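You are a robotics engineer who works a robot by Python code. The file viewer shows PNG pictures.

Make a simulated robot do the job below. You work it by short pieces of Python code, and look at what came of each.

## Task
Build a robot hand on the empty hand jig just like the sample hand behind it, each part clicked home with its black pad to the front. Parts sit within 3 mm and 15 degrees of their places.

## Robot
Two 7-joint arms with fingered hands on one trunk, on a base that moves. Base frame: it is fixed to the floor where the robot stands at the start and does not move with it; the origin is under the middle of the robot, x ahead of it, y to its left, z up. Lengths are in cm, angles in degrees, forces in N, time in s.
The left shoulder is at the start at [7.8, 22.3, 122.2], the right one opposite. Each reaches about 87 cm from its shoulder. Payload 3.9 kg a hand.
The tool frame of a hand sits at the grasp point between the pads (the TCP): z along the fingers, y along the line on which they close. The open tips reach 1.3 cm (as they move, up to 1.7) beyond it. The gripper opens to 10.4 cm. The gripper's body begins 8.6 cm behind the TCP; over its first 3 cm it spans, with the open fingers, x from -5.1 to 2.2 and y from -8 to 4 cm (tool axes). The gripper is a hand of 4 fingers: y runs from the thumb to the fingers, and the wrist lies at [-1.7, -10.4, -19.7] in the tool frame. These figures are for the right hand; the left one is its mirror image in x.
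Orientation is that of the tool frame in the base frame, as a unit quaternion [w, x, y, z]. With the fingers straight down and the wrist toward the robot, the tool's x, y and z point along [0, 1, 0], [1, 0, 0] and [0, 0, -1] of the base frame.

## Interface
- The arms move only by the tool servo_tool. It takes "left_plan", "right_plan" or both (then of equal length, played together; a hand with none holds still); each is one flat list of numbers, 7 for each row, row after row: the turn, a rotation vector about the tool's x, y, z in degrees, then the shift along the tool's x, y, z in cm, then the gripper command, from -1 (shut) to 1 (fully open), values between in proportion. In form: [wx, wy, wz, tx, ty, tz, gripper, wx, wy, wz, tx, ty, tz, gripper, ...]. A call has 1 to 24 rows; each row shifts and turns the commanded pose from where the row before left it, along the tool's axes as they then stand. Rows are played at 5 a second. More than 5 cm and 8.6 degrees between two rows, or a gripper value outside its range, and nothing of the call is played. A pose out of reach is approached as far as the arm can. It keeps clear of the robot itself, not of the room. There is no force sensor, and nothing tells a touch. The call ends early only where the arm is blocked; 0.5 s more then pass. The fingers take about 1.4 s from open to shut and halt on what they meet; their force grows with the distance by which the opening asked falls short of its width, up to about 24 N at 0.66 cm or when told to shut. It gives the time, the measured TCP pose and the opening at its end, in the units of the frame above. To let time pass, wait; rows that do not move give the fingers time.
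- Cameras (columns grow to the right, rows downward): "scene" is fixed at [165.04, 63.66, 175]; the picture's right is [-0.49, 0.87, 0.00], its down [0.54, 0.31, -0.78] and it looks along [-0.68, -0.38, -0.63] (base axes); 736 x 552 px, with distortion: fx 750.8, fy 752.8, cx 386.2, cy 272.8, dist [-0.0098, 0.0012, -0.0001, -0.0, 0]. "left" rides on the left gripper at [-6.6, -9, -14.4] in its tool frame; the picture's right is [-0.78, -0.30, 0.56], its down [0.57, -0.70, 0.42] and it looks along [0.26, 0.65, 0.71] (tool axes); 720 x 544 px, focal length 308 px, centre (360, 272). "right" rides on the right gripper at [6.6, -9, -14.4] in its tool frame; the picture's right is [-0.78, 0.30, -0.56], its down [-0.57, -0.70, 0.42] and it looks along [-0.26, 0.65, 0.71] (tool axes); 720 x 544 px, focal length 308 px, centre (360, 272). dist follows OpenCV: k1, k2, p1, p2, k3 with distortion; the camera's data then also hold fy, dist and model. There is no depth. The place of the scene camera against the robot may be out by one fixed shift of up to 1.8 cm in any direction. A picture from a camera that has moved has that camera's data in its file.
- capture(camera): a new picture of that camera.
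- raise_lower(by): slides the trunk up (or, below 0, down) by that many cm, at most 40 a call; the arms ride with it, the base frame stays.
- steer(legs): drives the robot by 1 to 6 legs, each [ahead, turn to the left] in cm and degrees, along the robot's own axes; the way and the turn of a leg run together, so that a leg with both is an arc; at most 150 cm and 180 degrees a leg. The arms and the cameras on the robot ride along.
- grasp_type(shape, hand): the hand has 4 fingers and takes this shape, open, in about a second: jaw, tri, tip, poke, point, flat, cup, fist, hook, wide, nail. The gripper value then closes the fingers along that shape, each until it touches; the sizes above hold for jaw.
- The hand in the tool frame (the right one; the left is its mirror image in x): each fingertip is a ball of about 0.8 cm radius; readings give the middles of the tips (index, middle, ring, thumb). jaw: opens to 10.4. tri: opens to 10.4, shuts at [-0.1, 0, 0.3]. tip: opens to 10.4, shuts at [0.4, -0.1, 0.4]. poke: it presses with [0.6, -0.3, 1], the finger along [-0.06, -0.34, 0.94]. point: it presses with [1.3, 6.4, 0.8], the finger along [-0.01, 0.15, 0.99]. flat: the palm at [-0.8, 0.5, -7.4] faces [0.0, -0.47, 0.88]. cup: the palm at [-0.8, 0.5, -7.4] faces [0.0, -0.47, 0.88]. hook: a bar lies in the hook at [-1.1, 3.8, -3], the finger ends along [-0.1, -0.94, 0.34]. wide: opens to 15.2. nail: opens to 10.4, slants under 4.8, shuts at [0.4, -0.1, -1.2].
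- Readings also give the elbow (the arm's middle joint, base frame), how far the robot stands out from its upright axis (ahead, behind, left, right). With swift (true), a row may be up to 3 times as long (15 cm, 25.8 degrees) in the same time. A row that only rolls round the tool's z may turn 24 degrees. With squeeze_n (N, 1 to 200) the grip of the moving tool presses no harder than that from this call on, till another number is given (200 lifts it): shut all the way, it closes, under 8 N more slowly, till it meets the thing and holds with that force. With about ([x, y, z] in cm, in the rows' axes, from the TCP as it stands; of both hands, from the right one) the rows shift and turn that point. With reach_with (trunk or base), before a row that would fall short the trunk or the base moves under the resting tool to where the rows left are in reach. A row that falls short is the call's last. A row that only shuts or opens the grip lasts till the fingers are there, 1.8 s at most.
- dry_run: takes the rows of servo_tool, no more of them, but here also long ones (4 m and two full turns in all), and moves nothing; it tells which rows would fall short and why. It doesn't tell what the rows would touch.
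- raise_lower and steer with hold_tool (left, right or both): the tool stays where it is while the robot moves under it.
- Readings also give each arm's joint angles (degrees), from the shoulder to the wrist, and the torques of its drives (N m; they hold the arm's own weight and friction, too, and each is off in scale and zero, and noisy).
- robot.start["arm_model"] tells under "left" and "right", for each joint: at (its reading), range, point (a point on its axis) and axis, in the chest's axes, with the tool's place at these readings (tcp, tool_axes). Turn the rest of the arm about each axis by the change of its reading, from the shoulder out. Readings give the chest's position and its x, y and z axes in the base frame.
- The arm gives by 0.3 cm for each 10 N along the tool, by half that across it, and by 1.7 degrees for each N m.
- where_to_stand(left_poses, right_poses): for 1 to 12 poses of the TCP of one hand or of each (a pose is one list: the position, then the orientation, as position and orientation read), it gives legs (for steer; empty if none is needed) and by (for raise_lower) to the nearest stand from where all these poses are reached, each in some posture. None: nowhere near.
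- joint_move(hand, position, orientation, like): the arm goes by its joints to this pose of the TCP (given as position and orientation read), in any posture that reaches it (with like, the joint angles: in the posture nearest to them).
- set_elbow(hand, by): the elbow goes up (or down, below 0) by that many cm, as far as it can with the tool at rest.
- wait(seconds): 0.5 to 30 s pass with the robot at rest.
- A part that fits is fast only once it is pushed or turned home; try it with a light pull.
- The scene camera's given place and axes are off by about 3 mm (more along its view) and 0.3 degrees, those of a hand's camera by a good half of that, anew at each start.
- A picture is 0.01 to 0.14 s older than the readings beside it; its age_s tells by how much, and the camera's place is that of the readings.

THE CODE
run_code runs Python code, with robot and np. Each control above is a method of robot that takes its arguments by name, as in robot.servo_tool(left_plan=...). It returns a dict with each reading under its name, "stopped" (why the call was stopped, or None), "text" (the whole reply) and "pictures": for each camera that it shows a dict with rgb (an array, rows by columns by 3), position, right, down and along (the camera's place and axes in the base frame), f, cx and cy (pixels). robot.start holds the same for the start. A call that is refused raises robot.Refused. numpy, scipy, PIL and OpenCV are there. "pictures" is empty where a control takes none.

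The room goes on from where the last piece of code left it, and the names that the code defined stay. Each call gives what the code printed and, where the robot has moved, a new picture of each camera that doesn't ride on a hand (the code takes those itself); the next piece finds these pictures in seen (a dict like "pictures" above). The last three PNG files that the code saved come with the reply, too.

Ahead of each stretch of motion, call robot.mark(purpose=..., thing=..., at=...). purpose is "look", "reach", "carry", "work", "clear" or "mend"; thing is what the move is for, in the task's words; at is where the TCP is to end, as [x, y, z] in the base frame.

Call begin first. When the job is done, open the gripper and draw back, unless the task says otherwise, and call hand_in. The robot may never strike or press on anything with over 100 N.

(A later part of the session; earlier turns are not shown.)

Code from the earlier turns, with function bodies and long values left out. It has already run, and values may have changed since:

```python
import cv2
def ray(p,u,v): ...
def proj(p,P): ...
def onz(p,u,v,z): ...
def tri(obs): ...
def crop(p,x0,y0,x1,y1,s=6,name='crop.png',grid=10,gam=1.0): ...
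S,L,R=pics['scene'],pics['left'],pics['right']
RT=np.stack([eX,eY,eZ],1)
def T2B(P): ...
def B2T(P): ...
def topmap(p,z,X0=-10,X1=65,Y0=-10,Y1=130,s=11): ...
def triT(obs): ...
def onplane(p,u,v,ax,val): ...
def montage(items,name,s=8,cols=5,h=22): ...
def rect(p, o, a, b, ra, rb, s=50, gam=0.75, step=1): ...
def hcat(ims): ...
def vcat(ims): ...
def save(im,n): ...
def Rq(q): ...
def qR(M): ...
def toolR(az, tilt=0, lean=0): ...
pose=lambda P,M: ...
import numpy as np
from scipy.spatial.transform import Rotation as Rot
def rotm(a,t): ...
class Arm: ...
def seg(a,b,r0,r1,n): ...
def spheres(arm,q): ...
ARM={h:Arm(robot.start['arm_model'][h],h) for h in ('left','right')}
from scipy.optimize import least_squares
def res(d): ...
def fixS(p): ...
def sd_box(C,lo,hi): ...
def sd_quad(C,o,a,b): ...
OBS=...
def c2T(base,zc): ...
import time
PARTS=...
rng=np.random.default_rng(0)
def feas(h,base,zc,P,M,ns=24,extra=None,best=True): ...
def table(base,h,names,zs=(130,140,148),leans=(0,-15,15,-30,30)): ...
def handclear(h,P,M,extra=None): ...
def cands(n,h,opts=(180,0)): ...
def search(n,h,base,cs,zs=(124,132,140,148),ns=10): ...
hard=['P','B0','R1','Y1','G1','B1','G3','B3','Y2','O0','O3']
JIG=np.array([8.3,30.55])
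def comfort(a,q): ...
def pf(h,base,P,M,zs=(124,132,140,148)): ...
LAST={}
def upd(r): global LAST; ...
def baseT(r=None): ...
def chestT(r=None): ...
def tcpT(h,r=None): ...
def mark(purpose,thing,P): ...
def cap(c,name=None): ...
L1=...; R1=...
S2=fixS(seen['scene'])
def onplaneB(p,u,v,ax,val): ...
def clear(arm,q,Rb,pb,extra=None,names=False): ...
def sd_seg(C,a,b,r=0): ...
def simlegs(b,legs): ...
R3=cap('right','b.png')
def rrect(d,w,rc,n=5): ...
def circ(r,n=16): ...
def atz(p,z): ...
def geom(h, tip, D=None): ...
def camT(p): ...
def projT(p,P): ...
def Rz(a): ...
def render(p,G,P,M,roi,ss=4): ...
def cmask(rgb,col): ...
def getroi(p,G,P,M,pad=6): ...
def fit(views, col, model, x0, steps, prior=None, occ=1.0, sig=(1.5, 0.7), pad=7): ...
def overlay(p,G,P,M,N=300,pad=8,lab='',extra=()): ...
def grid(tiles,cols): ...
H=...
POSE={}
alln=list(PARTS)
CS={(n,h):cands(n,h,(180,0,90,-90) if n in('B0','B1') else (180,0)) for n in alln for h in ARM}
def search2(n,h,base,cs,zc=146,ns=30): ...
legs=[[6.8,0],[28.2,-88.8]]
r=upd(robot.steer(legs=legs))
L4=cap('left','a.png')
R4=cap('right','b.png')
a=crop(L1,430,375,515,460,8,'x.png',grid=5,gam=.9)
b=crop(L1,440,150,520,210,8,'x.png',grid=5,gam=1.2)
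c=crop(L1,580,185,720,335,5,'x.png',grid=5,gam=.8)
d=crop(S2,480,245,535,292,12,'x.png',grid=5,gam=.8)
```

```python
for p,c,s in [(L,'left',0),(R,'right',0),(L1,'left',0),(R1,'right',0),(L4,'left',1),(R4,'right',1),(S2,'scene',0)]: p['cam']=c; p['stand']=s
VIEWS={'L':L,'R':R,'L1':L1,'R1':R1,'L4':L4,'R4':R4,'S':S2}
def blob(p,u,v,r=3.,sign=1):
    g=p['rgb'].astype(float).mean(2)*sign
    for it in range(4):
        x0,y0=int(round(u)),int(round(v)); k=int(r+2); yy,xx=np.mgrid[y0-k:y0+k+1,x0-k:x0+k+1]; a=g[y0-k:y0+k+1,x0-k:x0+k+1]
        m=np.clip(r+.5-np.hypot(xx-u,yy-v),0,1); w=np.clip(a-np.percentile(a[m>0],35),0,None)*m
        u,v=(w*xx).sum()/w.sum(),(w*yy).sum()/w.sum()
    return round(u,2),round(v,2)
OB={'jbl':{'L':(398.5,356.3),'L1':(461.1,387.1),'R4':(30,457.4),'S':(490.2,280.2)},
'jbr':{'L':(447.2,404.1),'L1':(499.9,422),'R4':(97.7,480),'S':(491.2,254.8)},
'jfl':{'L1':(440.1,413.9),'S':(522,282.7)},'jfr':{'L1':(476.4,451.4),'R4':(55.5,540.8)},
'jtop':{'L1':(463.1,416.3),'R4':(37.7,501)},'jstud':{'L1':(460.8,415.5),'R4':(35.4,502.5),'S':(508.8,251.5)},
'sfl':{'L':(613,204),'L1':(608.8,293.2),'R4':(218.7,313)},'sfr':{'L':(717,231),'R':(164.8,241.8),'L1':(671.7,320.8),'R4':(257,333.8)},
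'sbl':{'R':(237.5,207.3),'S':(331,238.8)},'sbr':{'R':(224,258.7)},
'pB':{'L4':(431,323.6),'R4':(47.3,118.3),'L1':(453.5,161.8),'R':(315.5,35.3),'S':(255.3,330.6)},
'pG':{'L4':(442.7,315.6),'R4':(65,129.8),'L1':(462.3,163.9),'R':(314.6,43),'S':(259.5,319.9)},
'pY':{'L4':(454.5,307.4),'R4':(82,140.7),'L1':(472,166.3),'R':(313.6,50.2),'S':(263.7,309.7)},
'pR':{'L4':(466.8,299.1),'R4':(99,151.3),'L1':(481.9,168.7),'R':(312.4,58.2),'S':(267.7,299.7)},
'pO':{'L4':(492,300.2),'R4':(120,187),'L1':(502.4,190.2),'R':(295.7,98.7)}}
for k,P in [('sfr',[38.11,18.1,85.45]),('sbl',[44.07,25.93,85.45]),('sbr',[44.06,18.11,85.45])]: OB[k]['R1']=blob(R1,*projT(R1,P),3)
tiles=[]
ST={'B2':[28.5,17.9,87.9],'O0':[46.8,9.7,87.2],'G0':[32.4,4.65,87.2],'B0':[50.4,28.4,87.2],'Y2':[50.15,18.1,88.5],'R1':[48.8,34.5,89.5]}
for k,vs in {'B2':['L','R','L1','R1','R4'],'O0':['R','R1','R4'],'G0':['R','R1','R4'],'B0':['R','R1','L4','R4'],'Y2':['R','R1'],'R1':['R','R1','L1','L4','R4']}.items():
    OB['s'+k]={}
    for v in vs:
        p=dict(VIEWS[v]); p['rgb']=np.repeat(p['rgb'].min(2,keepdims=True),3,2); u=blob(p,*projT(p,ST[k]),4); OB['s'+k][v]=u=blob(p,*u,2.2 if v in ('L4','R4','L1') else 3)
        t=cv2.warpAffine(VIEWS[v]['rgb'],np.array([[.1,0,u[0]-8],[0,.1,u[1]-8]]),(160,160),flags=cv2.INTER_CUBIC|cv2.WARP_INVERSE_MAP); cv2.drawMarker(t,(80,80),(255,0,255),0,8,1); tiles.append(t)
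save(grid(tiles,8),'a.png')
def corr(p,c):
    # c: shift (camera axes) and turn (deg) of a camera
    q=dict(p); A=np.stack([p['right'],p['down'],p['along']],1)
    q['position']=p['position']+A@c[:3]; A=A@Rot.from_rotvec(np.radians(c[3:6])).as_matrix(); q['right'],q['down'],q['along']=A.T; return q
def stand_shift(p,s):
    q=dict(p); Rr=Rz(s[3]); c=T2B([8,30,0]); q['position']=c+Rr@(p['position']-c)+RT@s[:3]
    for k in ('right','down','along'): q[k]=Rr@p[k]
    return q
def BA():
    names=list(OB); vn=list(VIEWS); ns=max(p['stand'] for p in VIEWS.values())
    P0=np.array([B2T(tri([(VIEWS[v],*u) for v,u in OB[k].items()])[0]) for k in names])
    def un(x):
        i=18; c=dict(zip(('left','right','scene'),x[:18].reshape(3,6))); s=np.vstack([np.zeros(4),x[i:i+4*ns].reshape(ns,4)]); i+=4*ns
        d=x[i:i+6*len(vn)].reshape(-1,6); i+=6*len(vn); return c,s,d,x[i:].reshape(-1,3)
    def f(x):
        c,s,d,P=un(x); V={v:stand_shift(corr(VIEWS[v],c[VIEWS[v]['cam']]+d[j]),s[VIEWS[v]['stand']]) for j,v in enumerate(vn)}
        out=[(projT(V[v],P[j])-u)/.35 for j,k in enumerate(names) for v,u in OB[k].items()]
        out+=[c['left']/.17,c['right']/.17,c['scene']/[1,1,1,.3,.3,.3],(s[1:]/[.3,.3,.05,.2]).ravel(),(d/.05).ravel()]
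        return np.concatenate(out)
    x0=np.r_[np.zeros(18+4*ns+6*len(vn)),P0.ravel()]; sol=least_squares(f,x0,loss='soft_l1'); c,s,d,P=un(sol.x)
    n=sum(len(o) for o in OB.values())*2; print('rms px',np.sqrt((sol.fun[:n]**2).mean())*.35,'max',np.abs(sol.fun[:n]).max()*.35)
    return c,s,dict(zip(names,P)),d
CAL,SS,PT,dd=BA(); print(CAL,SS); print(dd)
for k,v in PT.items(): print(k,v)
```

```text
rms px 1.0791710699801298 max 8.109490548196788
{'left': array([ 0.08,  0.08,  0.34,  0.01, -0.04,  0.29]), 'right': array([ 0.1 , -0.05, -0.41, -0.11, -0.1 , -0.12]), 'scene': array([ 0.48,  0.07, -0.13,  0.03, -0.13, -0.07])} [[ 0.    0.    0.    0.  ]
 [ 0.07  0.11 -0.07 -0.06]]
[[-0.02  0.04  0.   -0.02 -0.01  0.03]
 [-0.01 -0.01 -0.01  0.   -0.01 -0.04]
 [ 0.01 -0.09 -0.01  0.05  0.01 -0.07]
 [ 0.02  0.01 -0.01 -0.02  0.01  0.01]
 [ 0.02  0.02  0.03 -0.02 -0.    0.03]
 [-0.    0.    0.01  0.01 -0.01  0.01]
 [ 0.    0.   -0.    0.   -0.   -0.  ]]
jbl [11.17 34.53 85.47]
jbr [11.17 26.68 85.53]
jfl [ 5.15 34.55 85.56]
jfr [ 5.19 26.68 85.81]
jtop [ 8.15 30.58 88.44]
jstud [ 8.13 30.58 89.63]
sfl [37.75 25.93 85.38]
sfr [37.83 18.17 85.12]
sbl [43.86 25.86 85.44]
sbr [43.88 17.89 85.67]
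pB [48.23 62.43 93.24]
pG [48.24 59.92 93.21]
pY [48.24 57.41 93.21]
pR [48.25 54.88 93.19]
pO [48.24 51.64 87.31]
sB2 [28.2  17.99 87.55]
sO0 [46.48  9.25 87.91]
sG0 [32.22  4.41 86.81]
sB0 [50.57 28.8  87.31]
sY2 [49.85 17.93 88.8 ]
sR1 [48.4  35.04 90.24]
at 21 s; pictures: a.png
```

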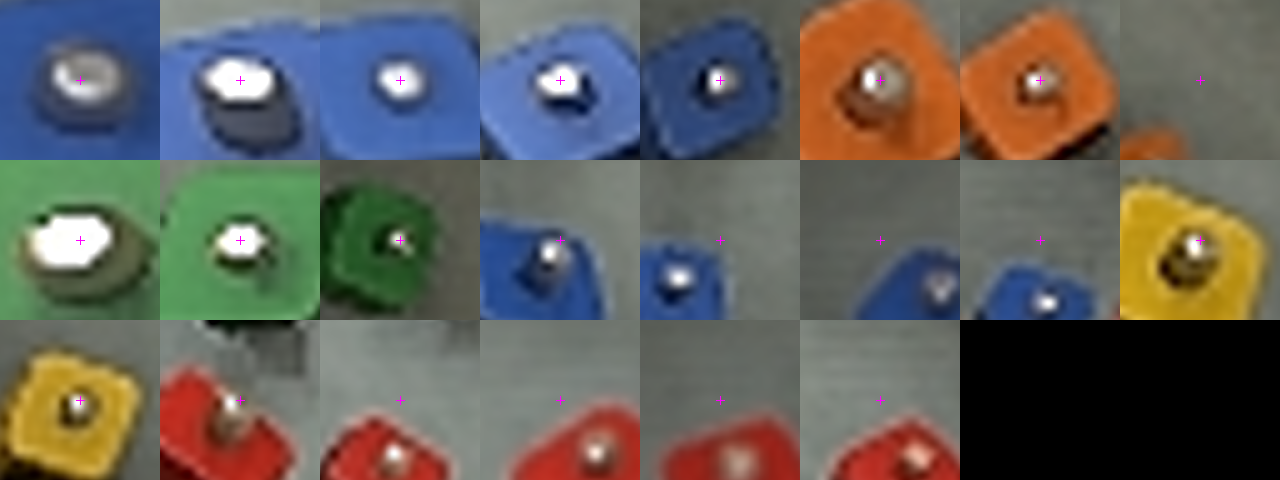

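```python
src4=r'''
DIM=dict(w=1.8,d=2.0,rc=.4,padw=1.2,padt=.08,padm=.3,rs=.3,hs=.7,dome=.8,rv=.5,rvt=.16)
def prism(poly,z0,z1,lab_top,labs,poly1=None):
    poly1=poly if poly1 is None else poly1; F=[]; n=len(poly)
    for i in range(n):
        j=(i+1)%n; F.append((labs[i] if hasattr(labs,'__len__') else labs,np.array([[*poly[i],z0],[*poly[j],z0],[*poly1[j],z1],[*poly1[i],z1]])))
    F.append((lab_top,atz(poly1,z1))); return F
def pack(solids):
    # solids: (faces, facing normal or None); drawn in this order
    V=[];I=[];k=0
    for si,(F,nr) in enumerate(solids):
        for lab,pts in F:
            c=pts.mean(0); nn=np.cross(pts-c,np.roll(pts,-1,0)-c).sum(0); I.append((si,lab,k,k+len(pts),nn,c)); V.append(pts); k+=len(pts)
    return dict(V=np.vstack(V),I=I,N=np.array([i[4] for i in I]),C=np.array([i[5] for i in I]),nr=[s[1] for s in solids])
def xf(F,M,t): return [(l,p@M.T+t) for l,p in F]
_MC={}
def mesh(h,tip,D=None):
    D=D or DIM; key=(round(h,4),tip,tuple(D.values()))
    if key in _MC: return _MC[key]
    d,w,rc=D['d'],D['w'],D['rc']; labs=[]
    for k in range(4): labs+=[2+3*k,2+3*k,3+3*k,3+3*k,4+3*k]
    b=.06; rr=rrect(d,w,rc); ri=rrect(d-2*b,w-2*b,rc-b)
    so=[(prism(ri,0,b,1,labs,rr)[:-1]+prism(rr,b,h-b,1,labs)[:-1]+prism(rr,h-b,h,1,1,ri),None)]
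    pw=D['padw']/2;m=D['padm']
    so.append((prism(np.array([[d/2,-pw],[d/2+D['padt'],-pw],[d/2+D['padt'],pw],[d/2,pw]]),m,h-m,14,14),np.array([1.,0,0])))
    for s in (1,-1):
        so.append((xf(prism(circ(.25,8),0,D['rvt'],15,15),Rot.from_euler('x',-90*s,degrees=True).as_matrix(),np.array([0,s*w/2,D['rv']])),np.array([0,s*1.,0])))
    if tip:
        dl=[18+(i//3) for i in range(12)]; dm=D['dome']
        so.append((prism(circ(.88,12),h,h+.45*dm,1,dl,circ(.74,12))[:-1]+prism(circ(.74,12),h+.45*dm,h+dm,17,[x+4 for x in dl],circ(.3,12)),None))
    else: so.append((prism(circ(D['rs'],12),h,h+D['hs']-.12,17,16)[:-1]+prism(circ(D['rs'],12),h+D['hs']-.12,h+D['hs'],17,16,circ(D['rs']*.65,12)),None))
    _MC[key]=pack(so); return _MC[key]
NL=26
def labels(p,G,P,M,roi,ss=4):
    x0,y0,x1,y1=roi; im=np.zeros(((y1-y0)*ss,(x1-x0)*ss),np.uint8); c=(camT(p)-P)@M
    uv=np.round(((projT(p,P+G['V']@M.T)-[x0,y0]+.5)*ss-.5)*16).astype(np.int32); vis=((c-G['C'])*G['N']).sum(1)>0
    back=[nr is not None and (nr@c<1) for nr in G['nr']]
    for ps in (True,False):
        for (si,lab,a,b,_,_),v in zip(G['I'],vis):
            if v and back[si]==ps: cv2.fillConvexPoly(im,uv[a:b],int(lab),cv2.LINE_8,4)
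    return im
def roi2(p,G,P,M,pad=6):
    uv=projT(p,P+G['V']@M.T); H_,W=p['rgb'].shape[:2]
    x0,y0=np.floor(uv.min(0)).astype(int)-pad; x1,y1=np.ceil(uv.max(0)).astype(int)+pad+1
    return (max(x0,0),max(y0,0),min(x1,W),min(y1,H_))
def fit2(views,col,model,x0,steps,prior=None,sig=(1.3,.7,.7),ss=4,occl=False,mean=None):
    x=np.array(x0,float); steps=np.array(steps,float); mean=x.copy() if mean is None else np.array(mean,float)
    for sg in sig:
        dat=[]
        for i,p in enumerate(views):
            G,P,M=model(x,i); r=roi2(p,G,P,M,7); sz=(r[2]-r[0],r[3]-r[1]); I=p['rgb'][r[1]:r[3],r[0]:r[2]]
            lab=labels(p,G,P,M,r,ss); cov=np.stack([cv2.resize((lab==l).astype(np.float32),sz,interpolation=cv2.INTER_AREA) for l in range(NL)],-1)
            cm=cmask(I,col)>.3 if col else np.zeros(I.shape[:2],bool)
            sil=cov[...,0]<.99; near=cv2.dilate(sil.astype(np.uint8),np.ones((7,7)))>0
            msk=cv2.dilate((sil|(cm&near)).astype(np.uint8),np.ones((3,3)))
            bg=cv2.inpaint(np.ascontiguousarray(I),msk,2,cv2.INPAINT_TELEA).astype(np.float32); I=I.astype(np.float32)
            W=np.ones(I.shape[:2],np.float32)
            if 'occ' in p: W=1-p['occ'][r[1]:r[3],r[0]:r[2]].astype(np.float32)
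            lut=np.zeros((NL,3),np.float32)
            body=np.median(I[cm&sil],0) if (cm&sil).any() else np.median(I[sil],0)
            for l in range(1,NL):
                m=(cov[...,l]>.75)&(W>.5)
                if col and (l<14 or l>17) and (m&cm).sum()>=.25*m.sum(): m=m&cm
                lut[l]=np.median(I[m],0) if m.sum()>=2 else (body*.7 if (l<14 or l>17) else 35 if l==14 else 120)
            if occl:
                colp=cov[...,1:14].sum(-1)+cov[...,18:].sum(-1)
                o=(colp>.9)&~(cv2.dilate(cm.astype(np.uint8),np.ones((3,3)))>0); W=W*(cv2.dilate(o.astype(np.uint8),np.ones((7,7)))==0)
            dat.append((p,r,sz,I,bg,lut,W))
        def f(x):
            out=[]
            for i,(p,r,sz,I,bg,lut,W) in enumerate(dat):
                lab=labels(p,*model(x,i),r,ss); l4=np.c_[lut,np.arange(NL)==0].astype(np.float32)
                a=cv2.resize(l4[lab],sz,interpolation=cv2.INTER_AREA); syn=cv2.GaussianBlur(a[...,:3]+a[...,3:]*bg,(0,0),.5)
                out.append((cv2.GaussianBlur((syn-I)*W[...,None],(0,0),sg)/100).reshape(-1,3))
            return np.concatenate(out)
        for it in range(5):
            e=f(x); J=np.stack([((f(x+d)-f(x-d))/2).ravel() for d in np.diag(steps)],1)
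            w=np.repeat(1/(1+(e**2).sum(1)/.3**2),3); A=J.T@(J*w[:,None])+np.eye(len(x))*.002; b=J.T@(e.ravel()*w)
            if prior is not None: pr=(np.array(prior)*steps)**2; A+=np.diag(pr); b+=pr*(x-mean)/steps
            dx=-np.linalg.solve(A,b)*1.3; dx*=min(1,5/max(np.abs(dx).max(),1e-9)); x+=dx*steps
            if np.abs(dx).max()<.08: break
    return x,float((f(x)**2).sum())
def ov2(p,G,P,M,N=300,pad=6,lab='',extra=(),gam=.7):
    x0,y0,x1,y1=roi2(p,G,P,M,pad); hh=int(max(x1-x0,y1-y0,8)/2)+1; cx,cy=(x0+x1)//2,(y0+y1)//2; k=max(2,int(np.ceil(N/(2*hh))))
    r=(cx-hh,cy-hh,cx+hh,cy+hh); n=2*hh*k
    t=cv2.warpAffine(p['rgb'],np.array([[1/k,0,r[0]+.5/k-.5],[0,1/k,r[1]+.5/k-.5]]),(n,n),flags=cv2.INTER_CUBIC|cv2.WARP_INVERSE_MAP); t=(255*(t/255.)**gam).astype(np.uint8)
    mp=np.array([0,1]+[2]*12+[3,4,5,6]+[7]*8,np.uint8)
    for G_,P_,M_,cl in [(G,P,M,(255,255,255))]+list(extra):
        l=mp[labels(p,G_,P_,M_,r,k)]; e=(l!=np.roll(l,1,0))|(l!=np.roll(l,1,1)); t[e]=(t[e]*.3+np.array(cl)*.7).astype(np.uint8)
    t=cv2.resize(t,(N,N),interpolation=cv2.INTER_AREA); cv2.putText(t,lab,(3,14),0,.5,(0,255,255),1); return t
'''
open('vis2.py','w').write(src4); exec(src4)
for k in list(OB):
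    if k[1:] in ST: del OB[k]
OB['sfr'].pop('R1'); 
CAL,SS,PT,dd=BA(); print(CAL,SS)
for k,v in PT.items(): print(k,v)
def cv(p): return corr(p,CAL[p['cam']])
t0=time.time(); tiles=[]
for n,vs in {'B2':[L,R,L1,R1],'G0':[R,R1],'O0':[R,R1],'O3':[R,R1],'Y2':[R,R1],'B0':[R,R1],'R1':[R,R1],'G3':[R,L]}.items():
    vs=[cv(p) for p in vs]; x,y,pad,_=PARTS[n]; tip=n[1]=='3'; nv=len(vs)
    def model(v,i): return mesh(v[3],tip),np.array([v[0]+v[4+2*i],v[1]+v[5+2*i],85]),Rz(v[2])
    v,c=fit2(vs,n[0],model,[x,y-.1,pad,H[n]]+[0]*2*nv,[.04,.04,2,.05]+[.04]*2*nv,prior=np.array([0,0,0.005,.3]+[1.]*2*nv),sig=(2,1.3,.7,.7))
    print(n,v[:4],v[4:],round(c,1))
    for i,p in enumerate(vs): tiles.append(ov2(p,*model(v,i),N=245,pad=4,lab=n))
save(grid(tiles,6),'a.png'); print(time.time()-t0)
```

```text
rms px 0.1597721550662763 max 0.6243226010210776
{'left': array([0.09, 0.05, 0.27, 0.11, 0.01, 0.02]), 'right': array([ 0.06, -0.08, -0.3 , -0.01, -0.01, -0.06]), 'scene': array([ 0.41, -0.24,  0.35, -0.03, -0.15, -0.04])} [[0.   0.   0.   0.  ]
 [0.08 0.07 0.02 0.1 ]]
jbl [11.37 34.44 85.55]
jbr [11.38 26.6  85.6 ]
jfl [ 5.37 34.44 85.63]
jfr [ 5.42 26.59 85.85]
jtop [ 8.36 30.5  88.48]
jstud [ 8.35 30.5  89.7 ]
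sfl [37.94 25.92 85.53]
sfr [37.92 18.15 85.48]
sbl [43.91 25.92 85.62]
sbr [43.94 18.18 85.46]
pB [48.26 62.34 93.45]
pG [48.28 59.83 93.42]
pY [48.29 57.33 93.42]
pR [48.3  54.81 93.39]
pO [48.29 51.54 87.58]
B2 [ 28.37  17.95 -41.12   2.34] [-0.   -0.01  0.09 -0.05 -0.14 -0.02  0.06  0.07] 98.6
G0 [ 32.41   4.5  -85.62   1.86] [ 0.03 -0.06 -0.03  0.06] 80.2
O0 [ 46.65   9.59 -46.14   1.66] [ 0.03 -0.04 -0.03  0.04] 23.2
O3 [ 41.05   9.39 -54.57   2.33] [ 0.03 -0.07 -0.03  0.06] 51.8
Y2 [ 49.99  18.15 264.84   2.95] [ 0.02 -0.03 -0.02  0.04] 26.3
B0 [ 50.09  28.22 198.32   1.59] [ 0.01 -0.02 -0.01  0.01] 12.9
R1 [ 48.68  34.57 163.45   3.77] [ 0.01 -0.   -0.01  0.01] 24.1
G3 [ 49.61  42.59 -52.61   1.66] [-0.1  -0.04  0.1   0.04] 13.7
10.78635025024414
at 21 s; pictures: a.png
```

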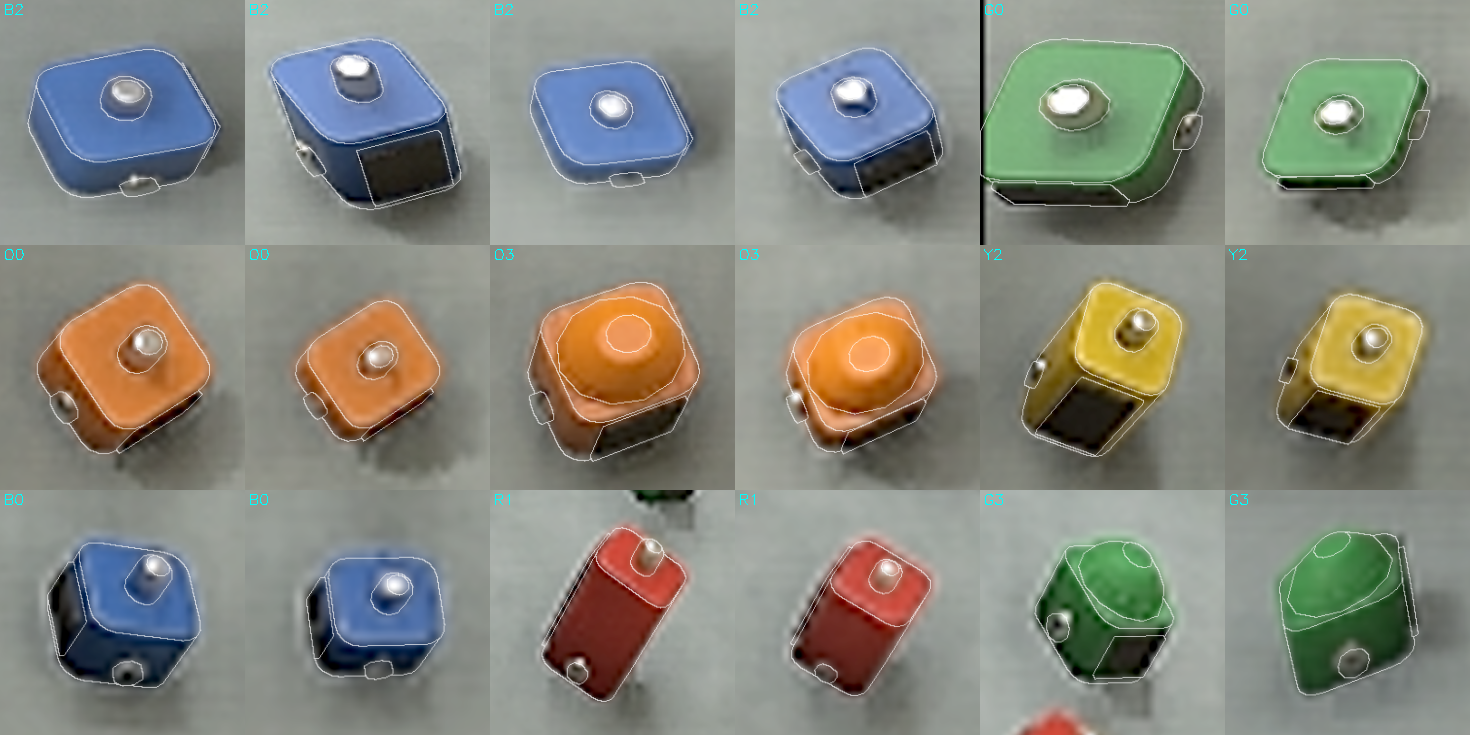

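```python
src5=r'''
from scipy.interpolate import CubicSpline, PchipInterpolator
from scipy.spatial.transform import Slerp
def gv(w): return float(np.clip(w/5.2-1,-1,1))
def mkpath(wps,n=None,vmax=4.4,wmax=7.8,ease=True):
    # wps: list of (P,(az,tilt,lean),width); smooth path through them, eased at both ends
    X=np.array([np.r_[w[0],w[1],w[2]] for w in wps],float)
    d=np.maximum(np.maximum(np.linalg.norm(np.diff(X[:,:3],axis=0),axis=1)/vmax,np.linalg.norm(np.diff(X[:,3:6],axis=0),axis=1)/wmax),1e-3)
    s=np.r_[0,np.cumsum(d)]; f=PchipInterpolator(s,X); ss=np.linspace(0,s[-1],400); Y=f(ss)
    Rr=Rot.from_matrix(np.array([toolR(*y[3:6]) for y in Y]))
    dl=np.maximum(np.linalg.norm(np.diff(Y[:,:3],axis=0),axis=1)/vmax,np.degrees((Rr[:-1].inv()*Rr[1:]).magnitude())/wmax)+1e-7
    l=np.r_[0,np.cumsum(dl)]
    def prof(n):
        v=np.ones(n)
        if ease and n>=3: v[0]=.55; v[-1]=.4
        if ease and n>=6: v[1]=.9; v[-2]=.75
        return v
    m=1
    while prof(m).sum()<l[-1]: m+=1
    m=max(m,n or 0); v=prof(m); Z=f(np.interp(np.cumsum(v)/v.sum()*l[-1],l,ss))
    return [(z[:3],toolR(*z[3:6]),z[6]) for z in Z]
def angles(M,ref=None):
    b,c=None,None; e=Rot.from_matrix(toolR(0).T@M).as_euler('ZYX',degrees=True); az=-e[0]
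    if ref is not None: az=(az-ref+180)%360-180+ref
    return np.array([az,e[2],e[1]])
def torows(P0,M0,path):
    rows=[]
    for P,M,w in path:
        rows+=list(Rot.from_matrix(M0.T@M).as_rotvec(degrees=True))+list(M0.T@(P-P0))+[gv(w)]; P0,M0=P,M
    return [float(x) for x in rows]
def simpath(h,q,path,Rb,pb,extra=None):
    a=ARM[h]; qs=[];es=[]; P0,M0=a.fk(q)[:2]
    for P,M,w in path:
        p=(P-pb)@Rb; Mc=Rb.T@M; sl=Slerp([0,1],Rot.from_matrix([M0,Mc]))
        for t in (.34,.67,1): q,e=a.ik(P0+(p-P0)*t,sl(t).as_matrix(),q,n=8,marg=0)
        P0,M0=p,Mc; qs.append(q); es.append(e)
    qs=np.array(qs); return qs,np.array(es),clear(a,qs,Rb,pb,extra,names=True)
def summ(D): return {k:float(round(np.min(v),1)) for k,v in D.items() if np.min(v)<6}
def elbow(h,q,Rb,pb): return ARM[h].fk(q)[2][...,3,:]@Rb.T+pb
def manifold(h,P,M,Rb,pb,extra=None,ns=400,show=True):
    a=ARM[h]; q=rng.uniform([-50,-20,-140,10,-160,-110,-170],[150,130,140,130,160,110,170],(ns,7))
    q,e=a.ik((np.array(P)-pb)@Rb,Rb.T@M,q,n=40,marg=1); q=q[e<.05]
    if not len(q): print('none'); return q
    q[:,6]=q[:,6]; sw=swivel(h,q); D=clear(a,q,Rb,pb,extra,names=True); c=np.min(list(D.values()),0); E=elbow(h,q,Rb,pb); seen_=set()
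    if show:
      for i in np.lexsort((sw,q[:,5]>0)):
        key=(q[i,5]>0,int(sw[i]//12))
        if key in seen_ or c[i]<-2 or abs(q[i,2])>125: continue
        seen_.add(key); print(f'  sw {sw[i]:5.0f}',q[i].round(0),'E',E[i].round(0),f'clr {c[i]:.1f}',min(D,key=lambda k:D[k][i]))
    return q
def swivel(h,q):
    a=ARM[h]; P=a.fk(q)[2]; Sh,E,W=P[...,1,:],P[...,3,:],P[...,5,:]; n=W-Sh; n/=np.linalg.norm(n,axis=-1,keepdims=True)
    d=np.array([0,0,-1.]); d=d-(n@d)[...,None]*n; d/=np.linalg.norm(d,axis=-1,keepdims=True); o=np.cross(n,d)*(-a.m)
    return np.degrees(np.arctan2(((E-Sh)*o).sum(-1),((E-Sh)*d).sum(-1)))
'''
open('mot.py','w').write(src5); exec(src5)
print(angles(toolR(30,8,-20)))
PARTS['P']=(48.28,58.58,0,91.5)
for n,v in {'B2':(28.37,17.95,-41),'G0':(32.4,4.5,-86),'O0':(46.65,9.59,-46),'O3':(41.05,9.4,-54.5),'Y2':(50,18.15,265),'B0':(50.1,28.2,198.3),'R1':(48.7,34.57,163.5),'G3':(49.6,42.6,-52.6)}.items(): PARTS[n]=(*v,PARTS[n][3])
JIG=np.array([8.36,30.5])
Fb=simlegs(baseT(),[[21,0]]); print(Fb); RbF,pbF=c2T(Fb,146.1)
print('now swivel',swivel('left',LAST['left_joint angles']),swivel('right',LAST['right_joint angles']))
print('palm L'); manifold('left',[48.28,58.58,91.5],toolR(0,12,0),RbF,pbF)
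print('palm L lean 15'); manifold('left',[48.28,58.58,91.5],toolR(0,12,15),RbF,pbF)
print('palm L lean -15'); manifold('left',[48.28,58.58,91.5],toolR(0,12,-15),RbF,pbF)
print('O0 R'); manifold('right',[46.65,9.59,86.5],toolR(134,4,-17),RbF,pbF)
RbN,pbN=chestT()
print('palm place L'); manifold('left',[*JIG,95],toolR(180,12,0),RbN,pbN)
print('O0 place R'); manifold('right',[8.36,37.5,92],toolR(0,4,-17),RbN,pbN);
```

```text
27. -46.  44.] E [ 12.  79. 123.] clr -1.9 card
  sw    61 [  7.  45. -46.  96.  28. -42.  52.] E [ 14.  81. 125.] clr -1.3 card
  sw    77 [ 17.  54. -61.  97.  27. -35.  67.] E [ 17.  84. 128.] clr -0.1 card
  sw    85 [ 23.  57. -70.  97.  25. -32.  75.] E [ 19.  84. 130.] clr 0.5 card
  sw    98 [ 35.  61. -87.  96.  18. -26.  93.] E [ 23.  85. 134.] clr 1.4 card
  sw   110 [  47.   61. -104.   94.    7.  -20.  113.] E [ 26.  84. 137.] clr 1.7 card
  sw   120 [  58.   59. -118.   91.   -7.  -16.  136.] E [ 29.  82. 139.] clr 2.2 card
  sw    51 [   3.   36.  -21.   83. -135.   46. -165.] E [ 12.  79. 122.] clr -2.0 card
  sw    61 [   7.   43.  -30.   82. -131.   42. -159.] E [ 14.  81. 124.] clr -1.3 card
  sw    76 [  16.   52.  -45.   82. -126.   35. -149.] E [ 18.  83. 128.] clr -0.2 card
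  sw    87 [  24.   56.  -57.   82. -123.   31. -142.] E [ 20.  84. 131.] clr 0.7 card
  sw    97 [  32.   59.  -70.   82. -122.   26. -134.] E [ 23.  84. 133.] clr 1.3 card
  sw   112 [  47.   60.  -89.   83. -122.   20. -120.] E [ 27.  83. 137.] clr 1.9 card
  sw   122 [  57.   59. -102.   83. -126.   16. -108.] E [ 29.  82. 139.] clr 1.7 card
  sw   138 [  70.   53. -119.   85. -144.   13.  -77.] E [ 33.  78. 142.] clr 1.6 card
  sw   144 [  74.   50. -124.   86. -154.   14.  -62.] E [ 34.  77. 143.] clr 1.8 card
O0 R
  sw   -54 [  40.    0.   58.   37.   -8.  -94. -171.] E [ 26.  17. 125.] clr 1.1 wall
  sw   -45 [  36.    1.   49.   39.    1.  -95. -168.] E [ 25.  17. 124.] clr 1.2 wall
  sw   -30 [  32.    4.   35.   42.   14.  -96. -164.] E [ 23.  16. 123.] clr 1.4 wall
  sw    -2 [  25.   12.   11.   47.   38.  -95. -155.] E [ 21.  12. 122.] clr 1.7 wall
  sw    10 [  24.   16.    3.   49.   47.  -93. -152.] E [ 20.  11. 122.] clr 1.9 wall
  sw    17 [  23.   18.   -2.   50.   52.  -91. -150.] E [ 20.  10. 122.] clr 1.9 wall
  sw    26 [  23.   21.   -8.   51.   58.  -89. -148.] E [ 20.   9. 122.] clr 2.0 wall
  sw    38 [  23.   26.  -17.   52.   67.  -86. -146.] E [ 20.   7. 123.] clr 2.1 wall
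  sw    50 [  24.   30.  -25.   53.   76.  -83. -145.] E [ 20.   5. 124.] clr 2.2 wall
  sw    62 [  26.   34.  -34.   53.   84.  -79. -144.] E [ 20.   4. 125.] clr 2.2 wall
  sw    72 [  29.   37.  -42.   53.   91.  -75. -144.] E [ 21.   3. 126.] clr 2.2 wall
  sw    86 [  33.   41.  -53.   53.  102.  -71. -144.] E [ 22.   2. 128.] clr 2.2 wall
  sw   104 [  39.   44.  -68.   52.  115.  -65. -147.] E [ 24.   2. 130.] clr 2.1 wall
  sw   122 [  46.   44.  -83.   51.  129.  -61. -151.] E [ 26.   2. 132.] clr 1.9 wall
  sw   136 [  52.   43.  -96.   48.  142.  -59. -155.] E [ 28.   3. 133.] clr 1.7 wall
  sw   -85 [ 55.  -1. 122.  52. 118.  87. -22.] E [ 29.  19. 128.] clr 0.3 wall
  sw   -82 [ 54.  -1. 119.  52. 120.  88. -21.] E [ 29.  19. 128.] clr 0.3 wall
  sw   -68 [ 48.  -3. 107.  50. 130.  92. -18.] E [ 27.  19. 126.] clr 0.3 wall
  sw   -54 [ 43.  -2.  95.  48. 141.  94. -14.] E [ 26.  18. 125.] clr 0.4 wall
  sw   -39 [ 38.  -1.  82.  46. 153.  96. -10.] E [ 24.  17. 123.] clr 0.5 wall
  sw   -35 [ 36.   0.  78.  45. 156.  96.  -8.] E [ 24.  16. 123.] clr 0.6 wall
  sw    10 [  27.   13.   37.   34. -163.   93.    5.] E [ 21.  11. 123.] clr 1.0 wall
  sw    12 [  27.   14.   36.   34. -161.   93.    5.] E [ 21.  10. 123.] clr 1.0 wall
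  sw    30 [  26.   20.   15.   29. -140.   88.    9.] E [ 21.   8. 123.] clr 1.1 wall
  sw    37 [  26.   22.    7.   28. -132.   87.   10.] E [ 21.   7. 124.] clr 1.1 wall
  sw    48 [  27.   27.   -9.   27. -116.   83.   11.] E [ 21.   6. 125.] clr 1.2 wall
  sw    60 [ 29.  31. -29.  26. -97.  79.  12.] E [ 22.   5. 126.] clr 1.2 wall
  sw    72 [ 32.  35. -49.  26. -77.  75.  12.] E [ 22.   4. 127.] clr 1.2 wall
  sw    84 [ 36.  38. -68.  28. -59.  71.  11.] E [ 23.   4. 128.] clr 1.2 wall
  sw    96 [ 40.  40. -86.  30. -42.  67.   9.] E [ 24.   3. 129.] clr 1.1 wall
  sw   108 [  44.   42. -102.   33.  -27.   64.    7.] E [ 25.   3. 130.] clr 1.0 wall
  sw   127 [  52.   41. -124.   38.   -5.   60.    1.] E [ 27.   3. 132.] clr 0.8 wall
palm place L
  sw   -23 [   0.  -22.  -44.   76.    4. -108. -128.] E [-12.  51. 120.] clr 1.9 self
  sw   -10 [   6.  -15.  -50.   79.   17. -108. -120.] E [-10.  54. 119.] clr 3.2 self
  sw    16 [  20.   -2.  -62.   84.   40. -102. -106.] E [ -3.  59. 119.] clr 5.8 self
  sw    28 [  26.    2.  -68.   86.   49.  -97. -101.] E [  0.  61. 121.] clr 7.2 self
  sw    37 [ 32.   5. -72.  87.  56. -93. -98.] E [  3.  61. 122.] clr 8.4 self
  sw    49 [ 39.   8. -78.  88.  64. -87. -94.] E [  6.  62. 124.] clr 10.0 self
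  sw    60 [ 47.  10. -84.  88.  71. -81. -91.] E [  8.  62. 126.] clr 10.1 card
  sw    73 [ 55.  11. -92.  89.  80. -73. -89.] E [ 11.  61. 130.] clr 10.1 card
  sw    88 [  65.   10. -100.   89.   90.  -64.  -88.] E [ 13.  60. 134.] clr 10.1 card
  sw    99 [  72.    8. -105.   89.   97.  -57.  -89.] E [ 14.  58. 136.] clr 10.1 card
  sw   114 [  82.    4. -113.   88.  109.  -49.  -91.] E [ 15.  55. 140.] clr 10.1 card
  sw   121 [  86.    2. -116.   87.  115.  -45.  -94.] E [ 15.  53. 142.] clr 10.1 card
  sw   137 [  94.   -4. -122.   85.  131.  -39. -101.] E [ 14.  50. 145.] clr 10.1 card
  sw   145 [  98.   -8. -125.   83.  142.  -36. -107.] E [ 13.  48. 146.] clr 10.1 card
  sw     4 [  12.  -10.  -36.   73. -163.  105.   46.] E [ -6.  57. 119.] clr 4.2 self
  sw    13 [  17.   -6.  -42.   71. -154.  103.   50.] E [ -4.  58. 119.] clr 5.1 self
  sw    24 [  24.   -1.  -50.   69. -142.   99.   56.] E [ -1.  59. 120.] clr 6.3 self
  sw    39 [  32.    3.  -60.   68. -128.   92.   62.] E [  3.  61. 122.] clr 8.1 self
  sw    49 [  39.    6.  -68.   67. -118.   87.   65.] E [  6.  61. 124.] clr 9.4 self
  sw    60 [  46.    8.  -78.   66. -107.   81.   67.] E [  8.  61. 126.] clr 10.1 card
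  sw    72 [ 54.   8. -88.  66. -95.  73.  69.] E [ 11.  60. 129.] clr 10.1 card
  sw    86 [  63.    8. -100.   66.  -82.   65.   68.] E [ 13.  59. 133.] clr 10.1 card
  sw    97 [  71.    6. -109.   66.  -70.   59.   67.] E [ 14.  57. 135.] clr 10.1 card
  sw   112 [  80.    3. -122.   68.  -52.   50.   62.] E [ 15.  55. 139.] clr 10.1 card
O0 place R
  sw   -41 [-36.  -7. -45.  93. -65. -56.  45.] E [-30.  27. 122.] clr -1.4 self
  sw   -33 [-31.  -2. -49.  94. -60. -62.  49.] E [-29.  24. 120.] clr 1.5 self
  sw   -24 [-25.   4. -54.  95. -54. -67.  53.] E [-27.  21. 119.] clr 4.5 self
  sw    -9 [-15.  13. -62.  97. -45. -75.  61.] E [-23.  16. 118.] clr 7.3 card
  sw     3 [ -7.  18. -70.  98. -37. -81.  68.] E [-19.  13. 118.] clr 7.3 card
  sw    13 [  1.  22. -76.  99. -31. -85.  74.] E [-15.  11. 118.] clr 7.3 card
  sw    25 [ 11.  26. -85. 101. -22. -89.  83.] E [-10.   9. 119.] clr 7.3 card
  sw    40 [ 24.  28. -97. 103. -11. -93.  94.] E [ -4.   9. 122.] clr 7.3 card
  sw    48 [  31.   28. -103.  105.   -5.  -93.  101.] E [ -1.   9. 123.] clr 7.3 card
  sw    65 [  45.   25. -115.  107.    7.  -93.  114.] E [  5.  11. 127.] clr 7.3 card
  sw    72 [  51.   23. -120.  108.   11.  -92.  119.] E [  7.  12. 129.] clr 7.3 card
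  sw   -37 [ -36.   -4.  -36.  112.  132.   59. -157.] E [-30.  25. 121.] clr 0.1 self
  sw   -34 [ -34.   -2.  -37.  112.  133.   61. -155.] E [-30.  24. 121.] clr 1.2 self
  sw   -20 [ -25.    7.  -42.  112.  138.   69. -147.] E [-26.  19. 119.] clr 5.8 self
  sw   -10 [ -18.   12.  -47.  111.  142.   75. -141.] E [-23.  16. 118.] clr 7.3 card
  sw     3 [  -9.   18.  -53.  111.  148.   81. -133.] E [-19.  13. 118.] clr 7.3 card
  sw    13 [  -1.   22.  -58.  110.  154.   85. -126.] E [-15.  11. 118.] clr 7.3 card
  sw    26 [  10.   26.  -67.  109.  162.   90. -117.] E [-10.   9. 120.] clr 7.3 card
  sw    77 [  53.   22. -102.  102. -163.   91.  -78.] E [  8.  13. 129.] clr 7.3 card
  sw    86 [  60.   19. -108.  101. -157.   89.  -72.] E [ 10.  16. 132.] clr 7.3 card
  sw   101 [  70.   12. -117.   98. -147.   84.  -62.] E [ 13.  20. 135.] clr 7.3 card
  sw   113 [  78.    5. -124.   97. -138.   78.  -54.] E [ 13.  25. 138.] clr 7.3 card
at 21 s; pictures: none, as the robot has not moved
```

```python
def mani(h,P,ang,Rb,pb,extra=None,sws=(0,20,40,60,80,100,120),branch=-1,lab='',quiet=False):
    q=manifold(h,P,toolR(*ang),Rb,pb,extra,ns=500,show=False)
    if not len(q): return {}
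    q=q[(q[:,5]*branch>0)]
    if not len(q): print(lab,'none'); return {}
    sw=swivel(h,q); D=clear(ARM[h],q,Rb,pb,extra,names=True); c=np.min(list(D.values()),0); out={}; s=''
    for t in sws:
        i=np.abs(sw-t).argmin()
        if abs(sw[i]-t)<8: out[t]=q[i]; s+=f' {t}:{c[i]:.1f}{min(D,key=lambda k:D[k][i])[:2]}/{comfort(ARM[h],q[i]):.0f}'
    if not quiet: print(lab,h[0],ang,s)
    return out
for h in ('left','right'):
  for ang in [(0,12,0),(0,12,20),(0,12,-20),(0,18,0),(0,18,20),(0,18,-20)]:
    mani(h,[48.28,58.58,91.7],ang,RbF,pbF,lab='P')
print(swivel('left',LAST['left_joint angles']),swivel('right',LAST['right_joint angles']))
```

```text
P l (0, 12, 0)  0:-2.4ca/24 20:-2.2ca/37 40:-1.3ca/49 60:-0.1ca/47 80:1.7ca/46 100:1.7ca/45 120:1.9ca/24
P l (0, 12, 20)  0:-2.9ca/25 20:-2.5ca/38 40:-1.4ca/40 60:0.2ca/40 80:2.0ca/43 100:2.0ca/45 120:2.1ca/20
P l (0, 12, -20)  0:-3.7ca/24 20:-3.4ca/38 40:-2.8ca/49 60:-1.9ca/48 80:-0.2ca/48 100:1.0ca/50 120:2.2wa/15
P l (0, 18, 0)  0:-1.6ca/25 20:-1.3ca/39 40:-0.5ca/49 60:1.1ca/49 80:1.5wa/47 100:1.5wa/46 120:1.5wa/26
P l (0, 18, 20)  0:-2.1ca/23 20:-1.7ca/37 40:-0.6ca/36 60:1.3ca/37 80:1.5wa/42 100:1.5wa/46 120:1.5wa/23
P l (0, 18, -20)  0:-2.7ca/23 20:-2.4ca/40 40:-1.8ca/51 60:-0.4ca/50 80:1.2ca/49 100:1.5wa/49 120:1.5wa/31
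P r (0, 12, 0)  0:1.0ca/1 20:1.2ca/4 40:1.8ca/8 60:1.8ca/10 80:1.9ca/11 100:1.9ca/10 120:2.0ca/6
P r (0, 12, 20)  0:-1.8ca/9 20:-1.3ca/15 40:0.0ca/22 60:1.5ca/25 80:2.2wa/26 100:2.2wa/24 120:2.2wa/16
none
P r (0, 18, 0)  20:1.5wa/2 40:1.5wa/5 60:1.5wa/7 80:1.5wa/8 100:1.5wa/7 120:1.5wa/5
P r (0, 18, 20)  0:-0.3ca/7 20:0.2ca/15 40:1.5wa/21 60:1.5wa/24 80:1.5wa/25 100:1.5wa/24 120:1.5wa/17
none
17.93530614397788 11.99928875834468
at 21 s; pictures: none, as the robot has not moved
```

```python
def capS():
    p=cap('scene'); return cv(p)
def drawarm(p,box,s=4,hands=('left','right'),r=None,gam=.6):
    r=r or LAST; x0,y0,x1,y1=box
    im=cv2.resize((255*(p['rgb'][y0:y1,x0:x1]/255.)**gam).astype(np.uint8),None,fx=s,fy=s,interpolation=cv2.INTER_CUBIC); Rb,pb=chestT(r)
    for h in hands:
        C,rr=spheres(ARM[h],r[h+'_joint angles']); C=C@Rb.T+pb; P,M=tcpT(h,r)
        F=P+np.array(r[h+'_fingertips'])@M.T
        for c,k,cl in [(c,k,(0,255,0)) for c,k in zip(C,rr)]+[(c,.8,(255,0,0)) for c in F]:
            u=projT(p,c); d=(T2B(c)-p['position'])@p['along']
            if d>3: cv2.circle(im,(int((u[0]-x0+.5)*s),int((u[1]-y0+.5)*s)),int(k*p['f']/d*s),cl,1)
    return im
S4=capS(); save(drawarm(S4,(280,0,700,300),3.5,hands=('left',)),'a.png'); crop(S4,280,0,480,150,7,'b.png',gam=.55)
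for h in ARM:
    Rb,pb=chestT(); t,M_,_,_=ARM[h].fk(LAST[h+'_joint angles']); print(h,Rb@t+pb-tcpT(h)[0])
```

```text
left [-0.02  0.13  0.21]
right [-0.01  0.2   0.19]
at 21 s; pictures: a.png, b.png
```

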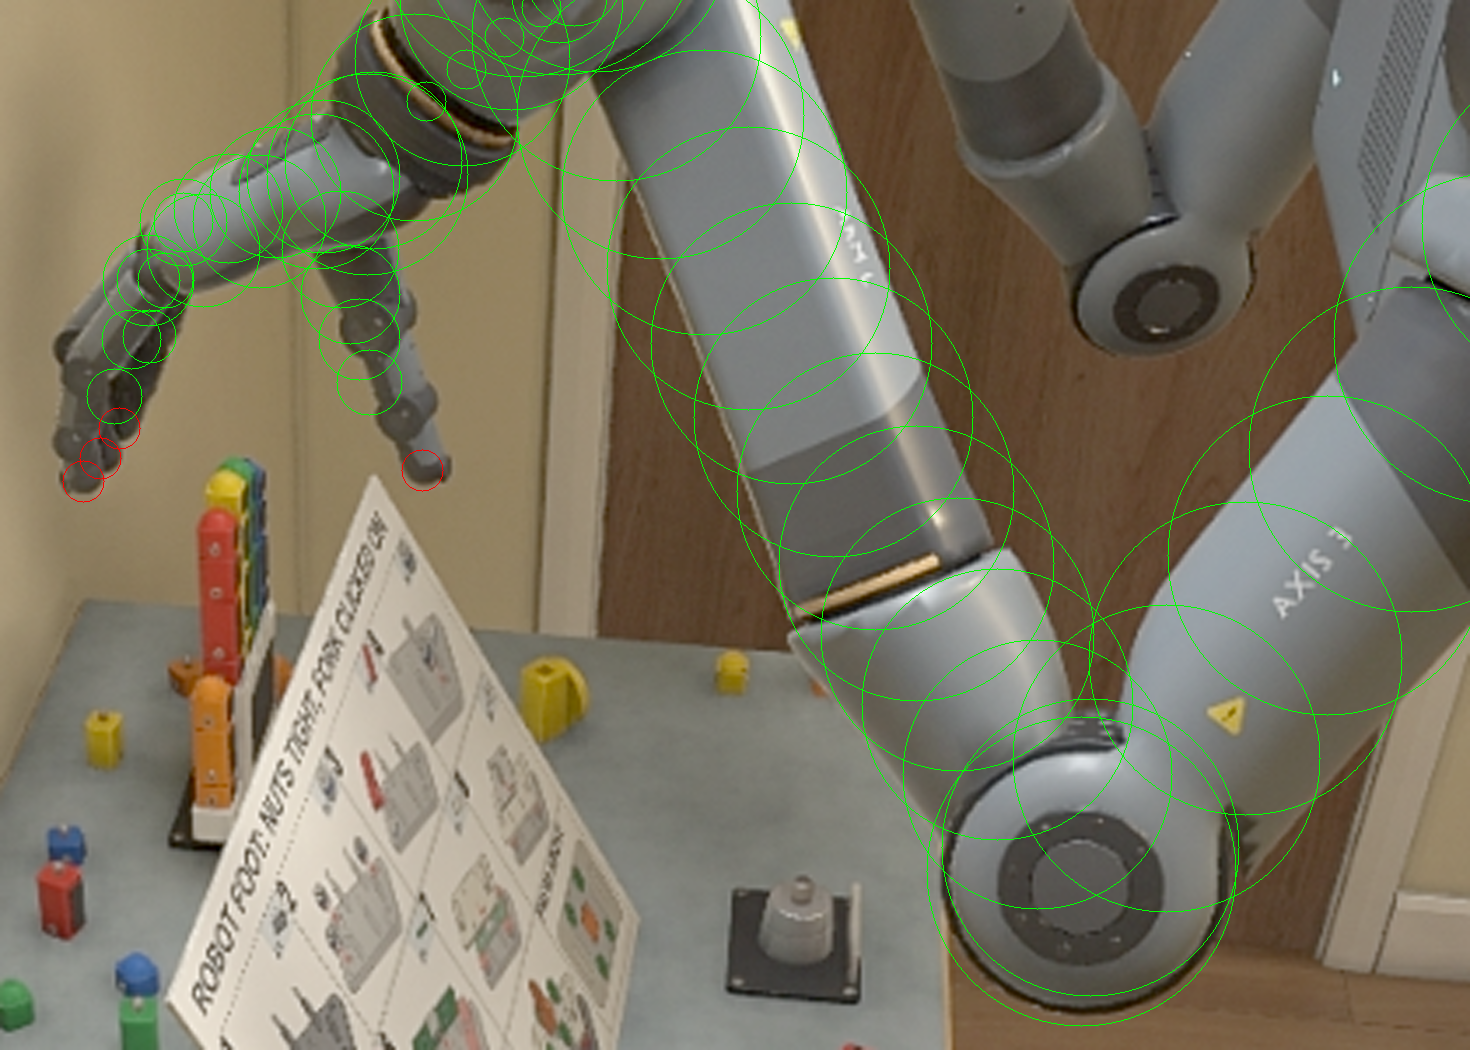

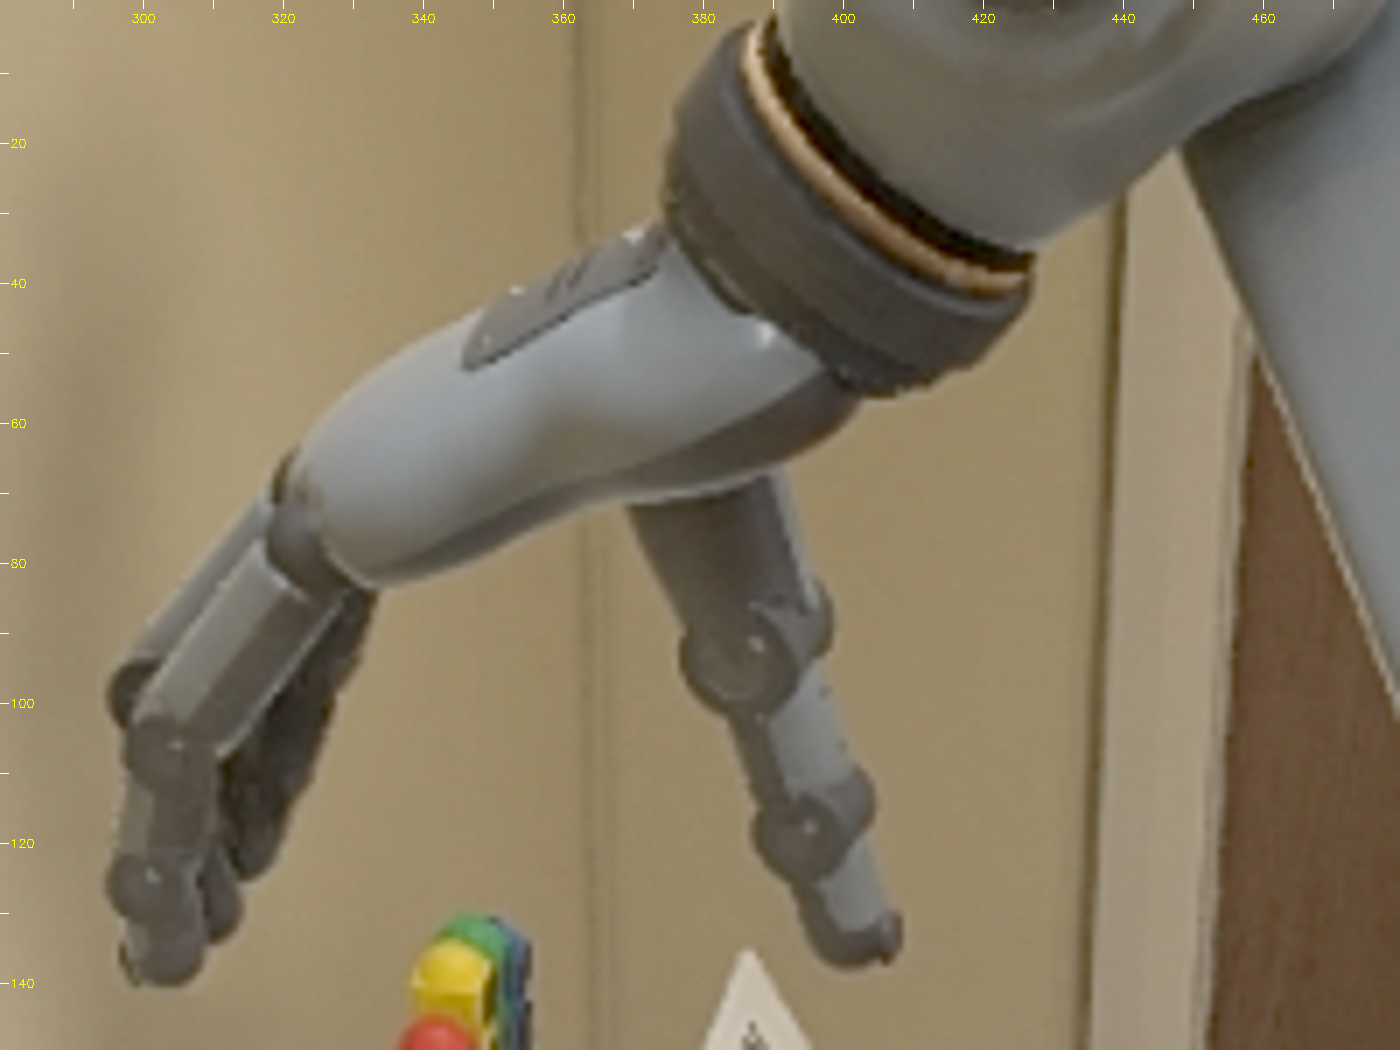

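```python
src6=r'''
EXTRA={}
GRIP={'left':10.4,'right':10.4}
HIST=[]
def qnow(h): return np.array(LAST[h+'_joint angles'],float)
def state(h,ref=None):
    P,M=tcpT(h); return P,angles(M,ref),GRIP[h]
def other(h,Rb=None,pb=None):
    if Rb is None: Rb,pb=chestT()
    o='left' if h=='right' else 'right'; C0,r0=spheres(ARM[o],qnow(o)); C0=C0@Rb.T+pb
    return {'otherarm':lambda C:(np.linalg.norm(C[...,None,:]-C0,axis=-1)-r0).min(-1)}
def rep(h,goal=None):
    P,M=tcpT(h); Rb,pb=chestT(); D=clear(ARM[h],qnow(h),Rb,pb,{**EXTRA,**other(h)},names=True)
    s=f"{h} P{P.round(2)} ang{angles(M).round(1)} w{LAST[h+'_gripper_width']} sw{swivel(h,qnow(h)):.0f} q{qnow(h).round(0)} zc{pb[2]:.1f} {summ(D)}"
    if goal is not None: s+=f" err{(P-goal[0]).round(2)} {np.degrees(Rot.from_matrix(M@goal[1].T).as_rotvec()).round(1)}"
    print(s)
def check(h,path,lab=''):
    Rb,pb=chestT(); qs,es,D=simpath(h,qnow(h),path,Rb,pb,{**EXTRA,**other(h)})
    print(lab,h,len(path),'rows; ik err',es.max().round(2),'comfort',comfort(ARM[h],qs).min().round(0),'end q',qs[-1].round(0),'sw',swivel(h,qs[-1]).round(0),summ(D)); return qs
def dry(**paths):
    out=[]
    for h,path in paths.items():
        r=robot.dry_run(**{h+'_plan':torows(*tcpT(h),path[:24])}); print('dry',h,r['text'][:400].replace('\n',' | '))
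CMD={}
def go(start=None,quiet=False,**kw):
    paths={h:list(kw.pop(h)) for h in ('left','right') if h in kw}; n=max(len(p) for p in paths.values())
    for p in paths.values(): p+= [p[-1]]*(n-len(p))
    rows={h:torows(*(start[h] if start and h in start else tcpT(h)),p) for h,p in paths.items()}
    for i in range(0,n,24):
        q0={h:qnow(h) for h in paths}
        r=upd(robot.servo_tool(**{h+'_plan':v[7*i:7*(i+24)] for h,v in rows.items()},**kw))
        for h in paths: HIST.append((h,q0[h],paths[h][i:i+24],qnow(h),chestT()))
        if r['stopped']: print('STOPPED',r['stopped']); print(r['text'][:300]); break
    for h,p in paths.items():
        GRIP[h]=p[-1][2]; CMD[h]=p[-1][:2]
        if not quiet: rep(h,p[-1])
    return r
def jcheck(h,q1,n=25):
    Rb,pb=chestT(); qs=qnow(h)+np.linspace(0,1,n)[:,None]*(q1-qnow(h)); D=clear(ARM[h],qs,Rb,pb,{**EXTRA,**other(h)},names=True)
    t=ARM[h].fk(qs)[0]@Rb.T+pb; d=sd_seg(t,t[0],t[-1]+1e-6).max()
    tips={k:f(t).min() for k,f in {**OBS,**EXTRA}.items()}
    print('jcheck',h,'dq',(q1-qnow(h)).round(0),'off line',d.round(1),'zmin',t[:,2].min().round(1),summ(D),'tcp',{k:round(float(v),1) for k,v in tips.items() if v<12}); return t
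def jm(h,P,ang,q):
    r=upd(robot.joint_move(hand=h,position=[float(v) for v in T2B(P)],orientation=qR(RT@toolR(*ang)),like=[float(v) for v in q]))
    if r['stopped']: print('STOPPED',r['stopped'])
    rep(h,(np.array(P),toolR(*ang))); return r
def drivecheck(d,n=8):
    Rb,pb=chestT()
    for h in ARM:
        Ds=[clear(ARM[h],qnow(h),Rb,pb+Rb[:,0]*d*t,EXTRA,names=True) for t in np.linspace(0,1,n)]
        P,M=tcpT(h); F=P+np.array(LAST[h+'_fingertips'])@M.T; F=F[None]+np.linspace(0,d,n)[:,None,None]*Rb[:,0]
        print('drive',h,summ({k:[D[k] for D in Ds] for k in Ds[0]}),'tips',summ({k:f(F)-.8 for k,f in {**OBS,**EXTRA}.items()}))
'''
open('mot2.py','w').write(src6); exec(src6)
angP=(0,14,8); PP=np.array([48.28,58.58,91.7])
qg=mani('left',PP,angP,RbF,pbF,sws=(80,90,100,110),lab='P')[100]
up=mkpath([(PP,angP,5),(PP+[0,0,14],angP,5),(PP+[-3,0,29],angP,5)])
qs,es,D=simpath('left',qg,up,RbF,pbF); print(qs[-1].round(0),swivel('left',qs).round(0),summ(D),es.max())
qpre=qs[-1]; t,Mc,_,_=ARM['left'].fk(qpre); RbN,pbN=chestT(); PpreL=RbN@t+pbN; print(PpreL,angles(RbN@Mc))
jcheck('left',qpre)
angO=(134,4,-17); PO=np.array([46.65,9.59,86.6])
pre=PO+[-21,0.9,19]
pathR=mkpath([state('right'),(pre,angO,4.2)]); check('right',pathR); dry(right=pathR)
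```

```text
P l (0, 14, 8)  80:2.0wa/47 90:2.0wa/46 100:2.0wa/46 110:2.0wa/34
[ 74.  84. -88. 142.  56. -74.  82.] [100. 100. 100. 100. 101. 101. 101. 102. 102.] {'wall': 2.0, 'card': 3.1} 0.0064288539836867
[ 24.22  59.68 120.72] [ 0.01 13.97  7.98]
jcheck left dq [ 52.  65. -77.  12.  43.  36.  56.] off line 13.4 zmin 120.7 {} tcp {}
 right 19 rows; ik err 0.02 comfort 2.0 end q [  14.   35.   -5.   93.   75. -107. -121.] sw 39.0 {}
dry right every row is in reach | right fingertips at the last pose, as now bent (base frame): [[44.2, 9.4, 104.6], [46.2, 8.5, 105.1], [48.2, 7.7, 106.2], [40.0, -1.7, 105.9]]
at 21 s; pictures: scene
```

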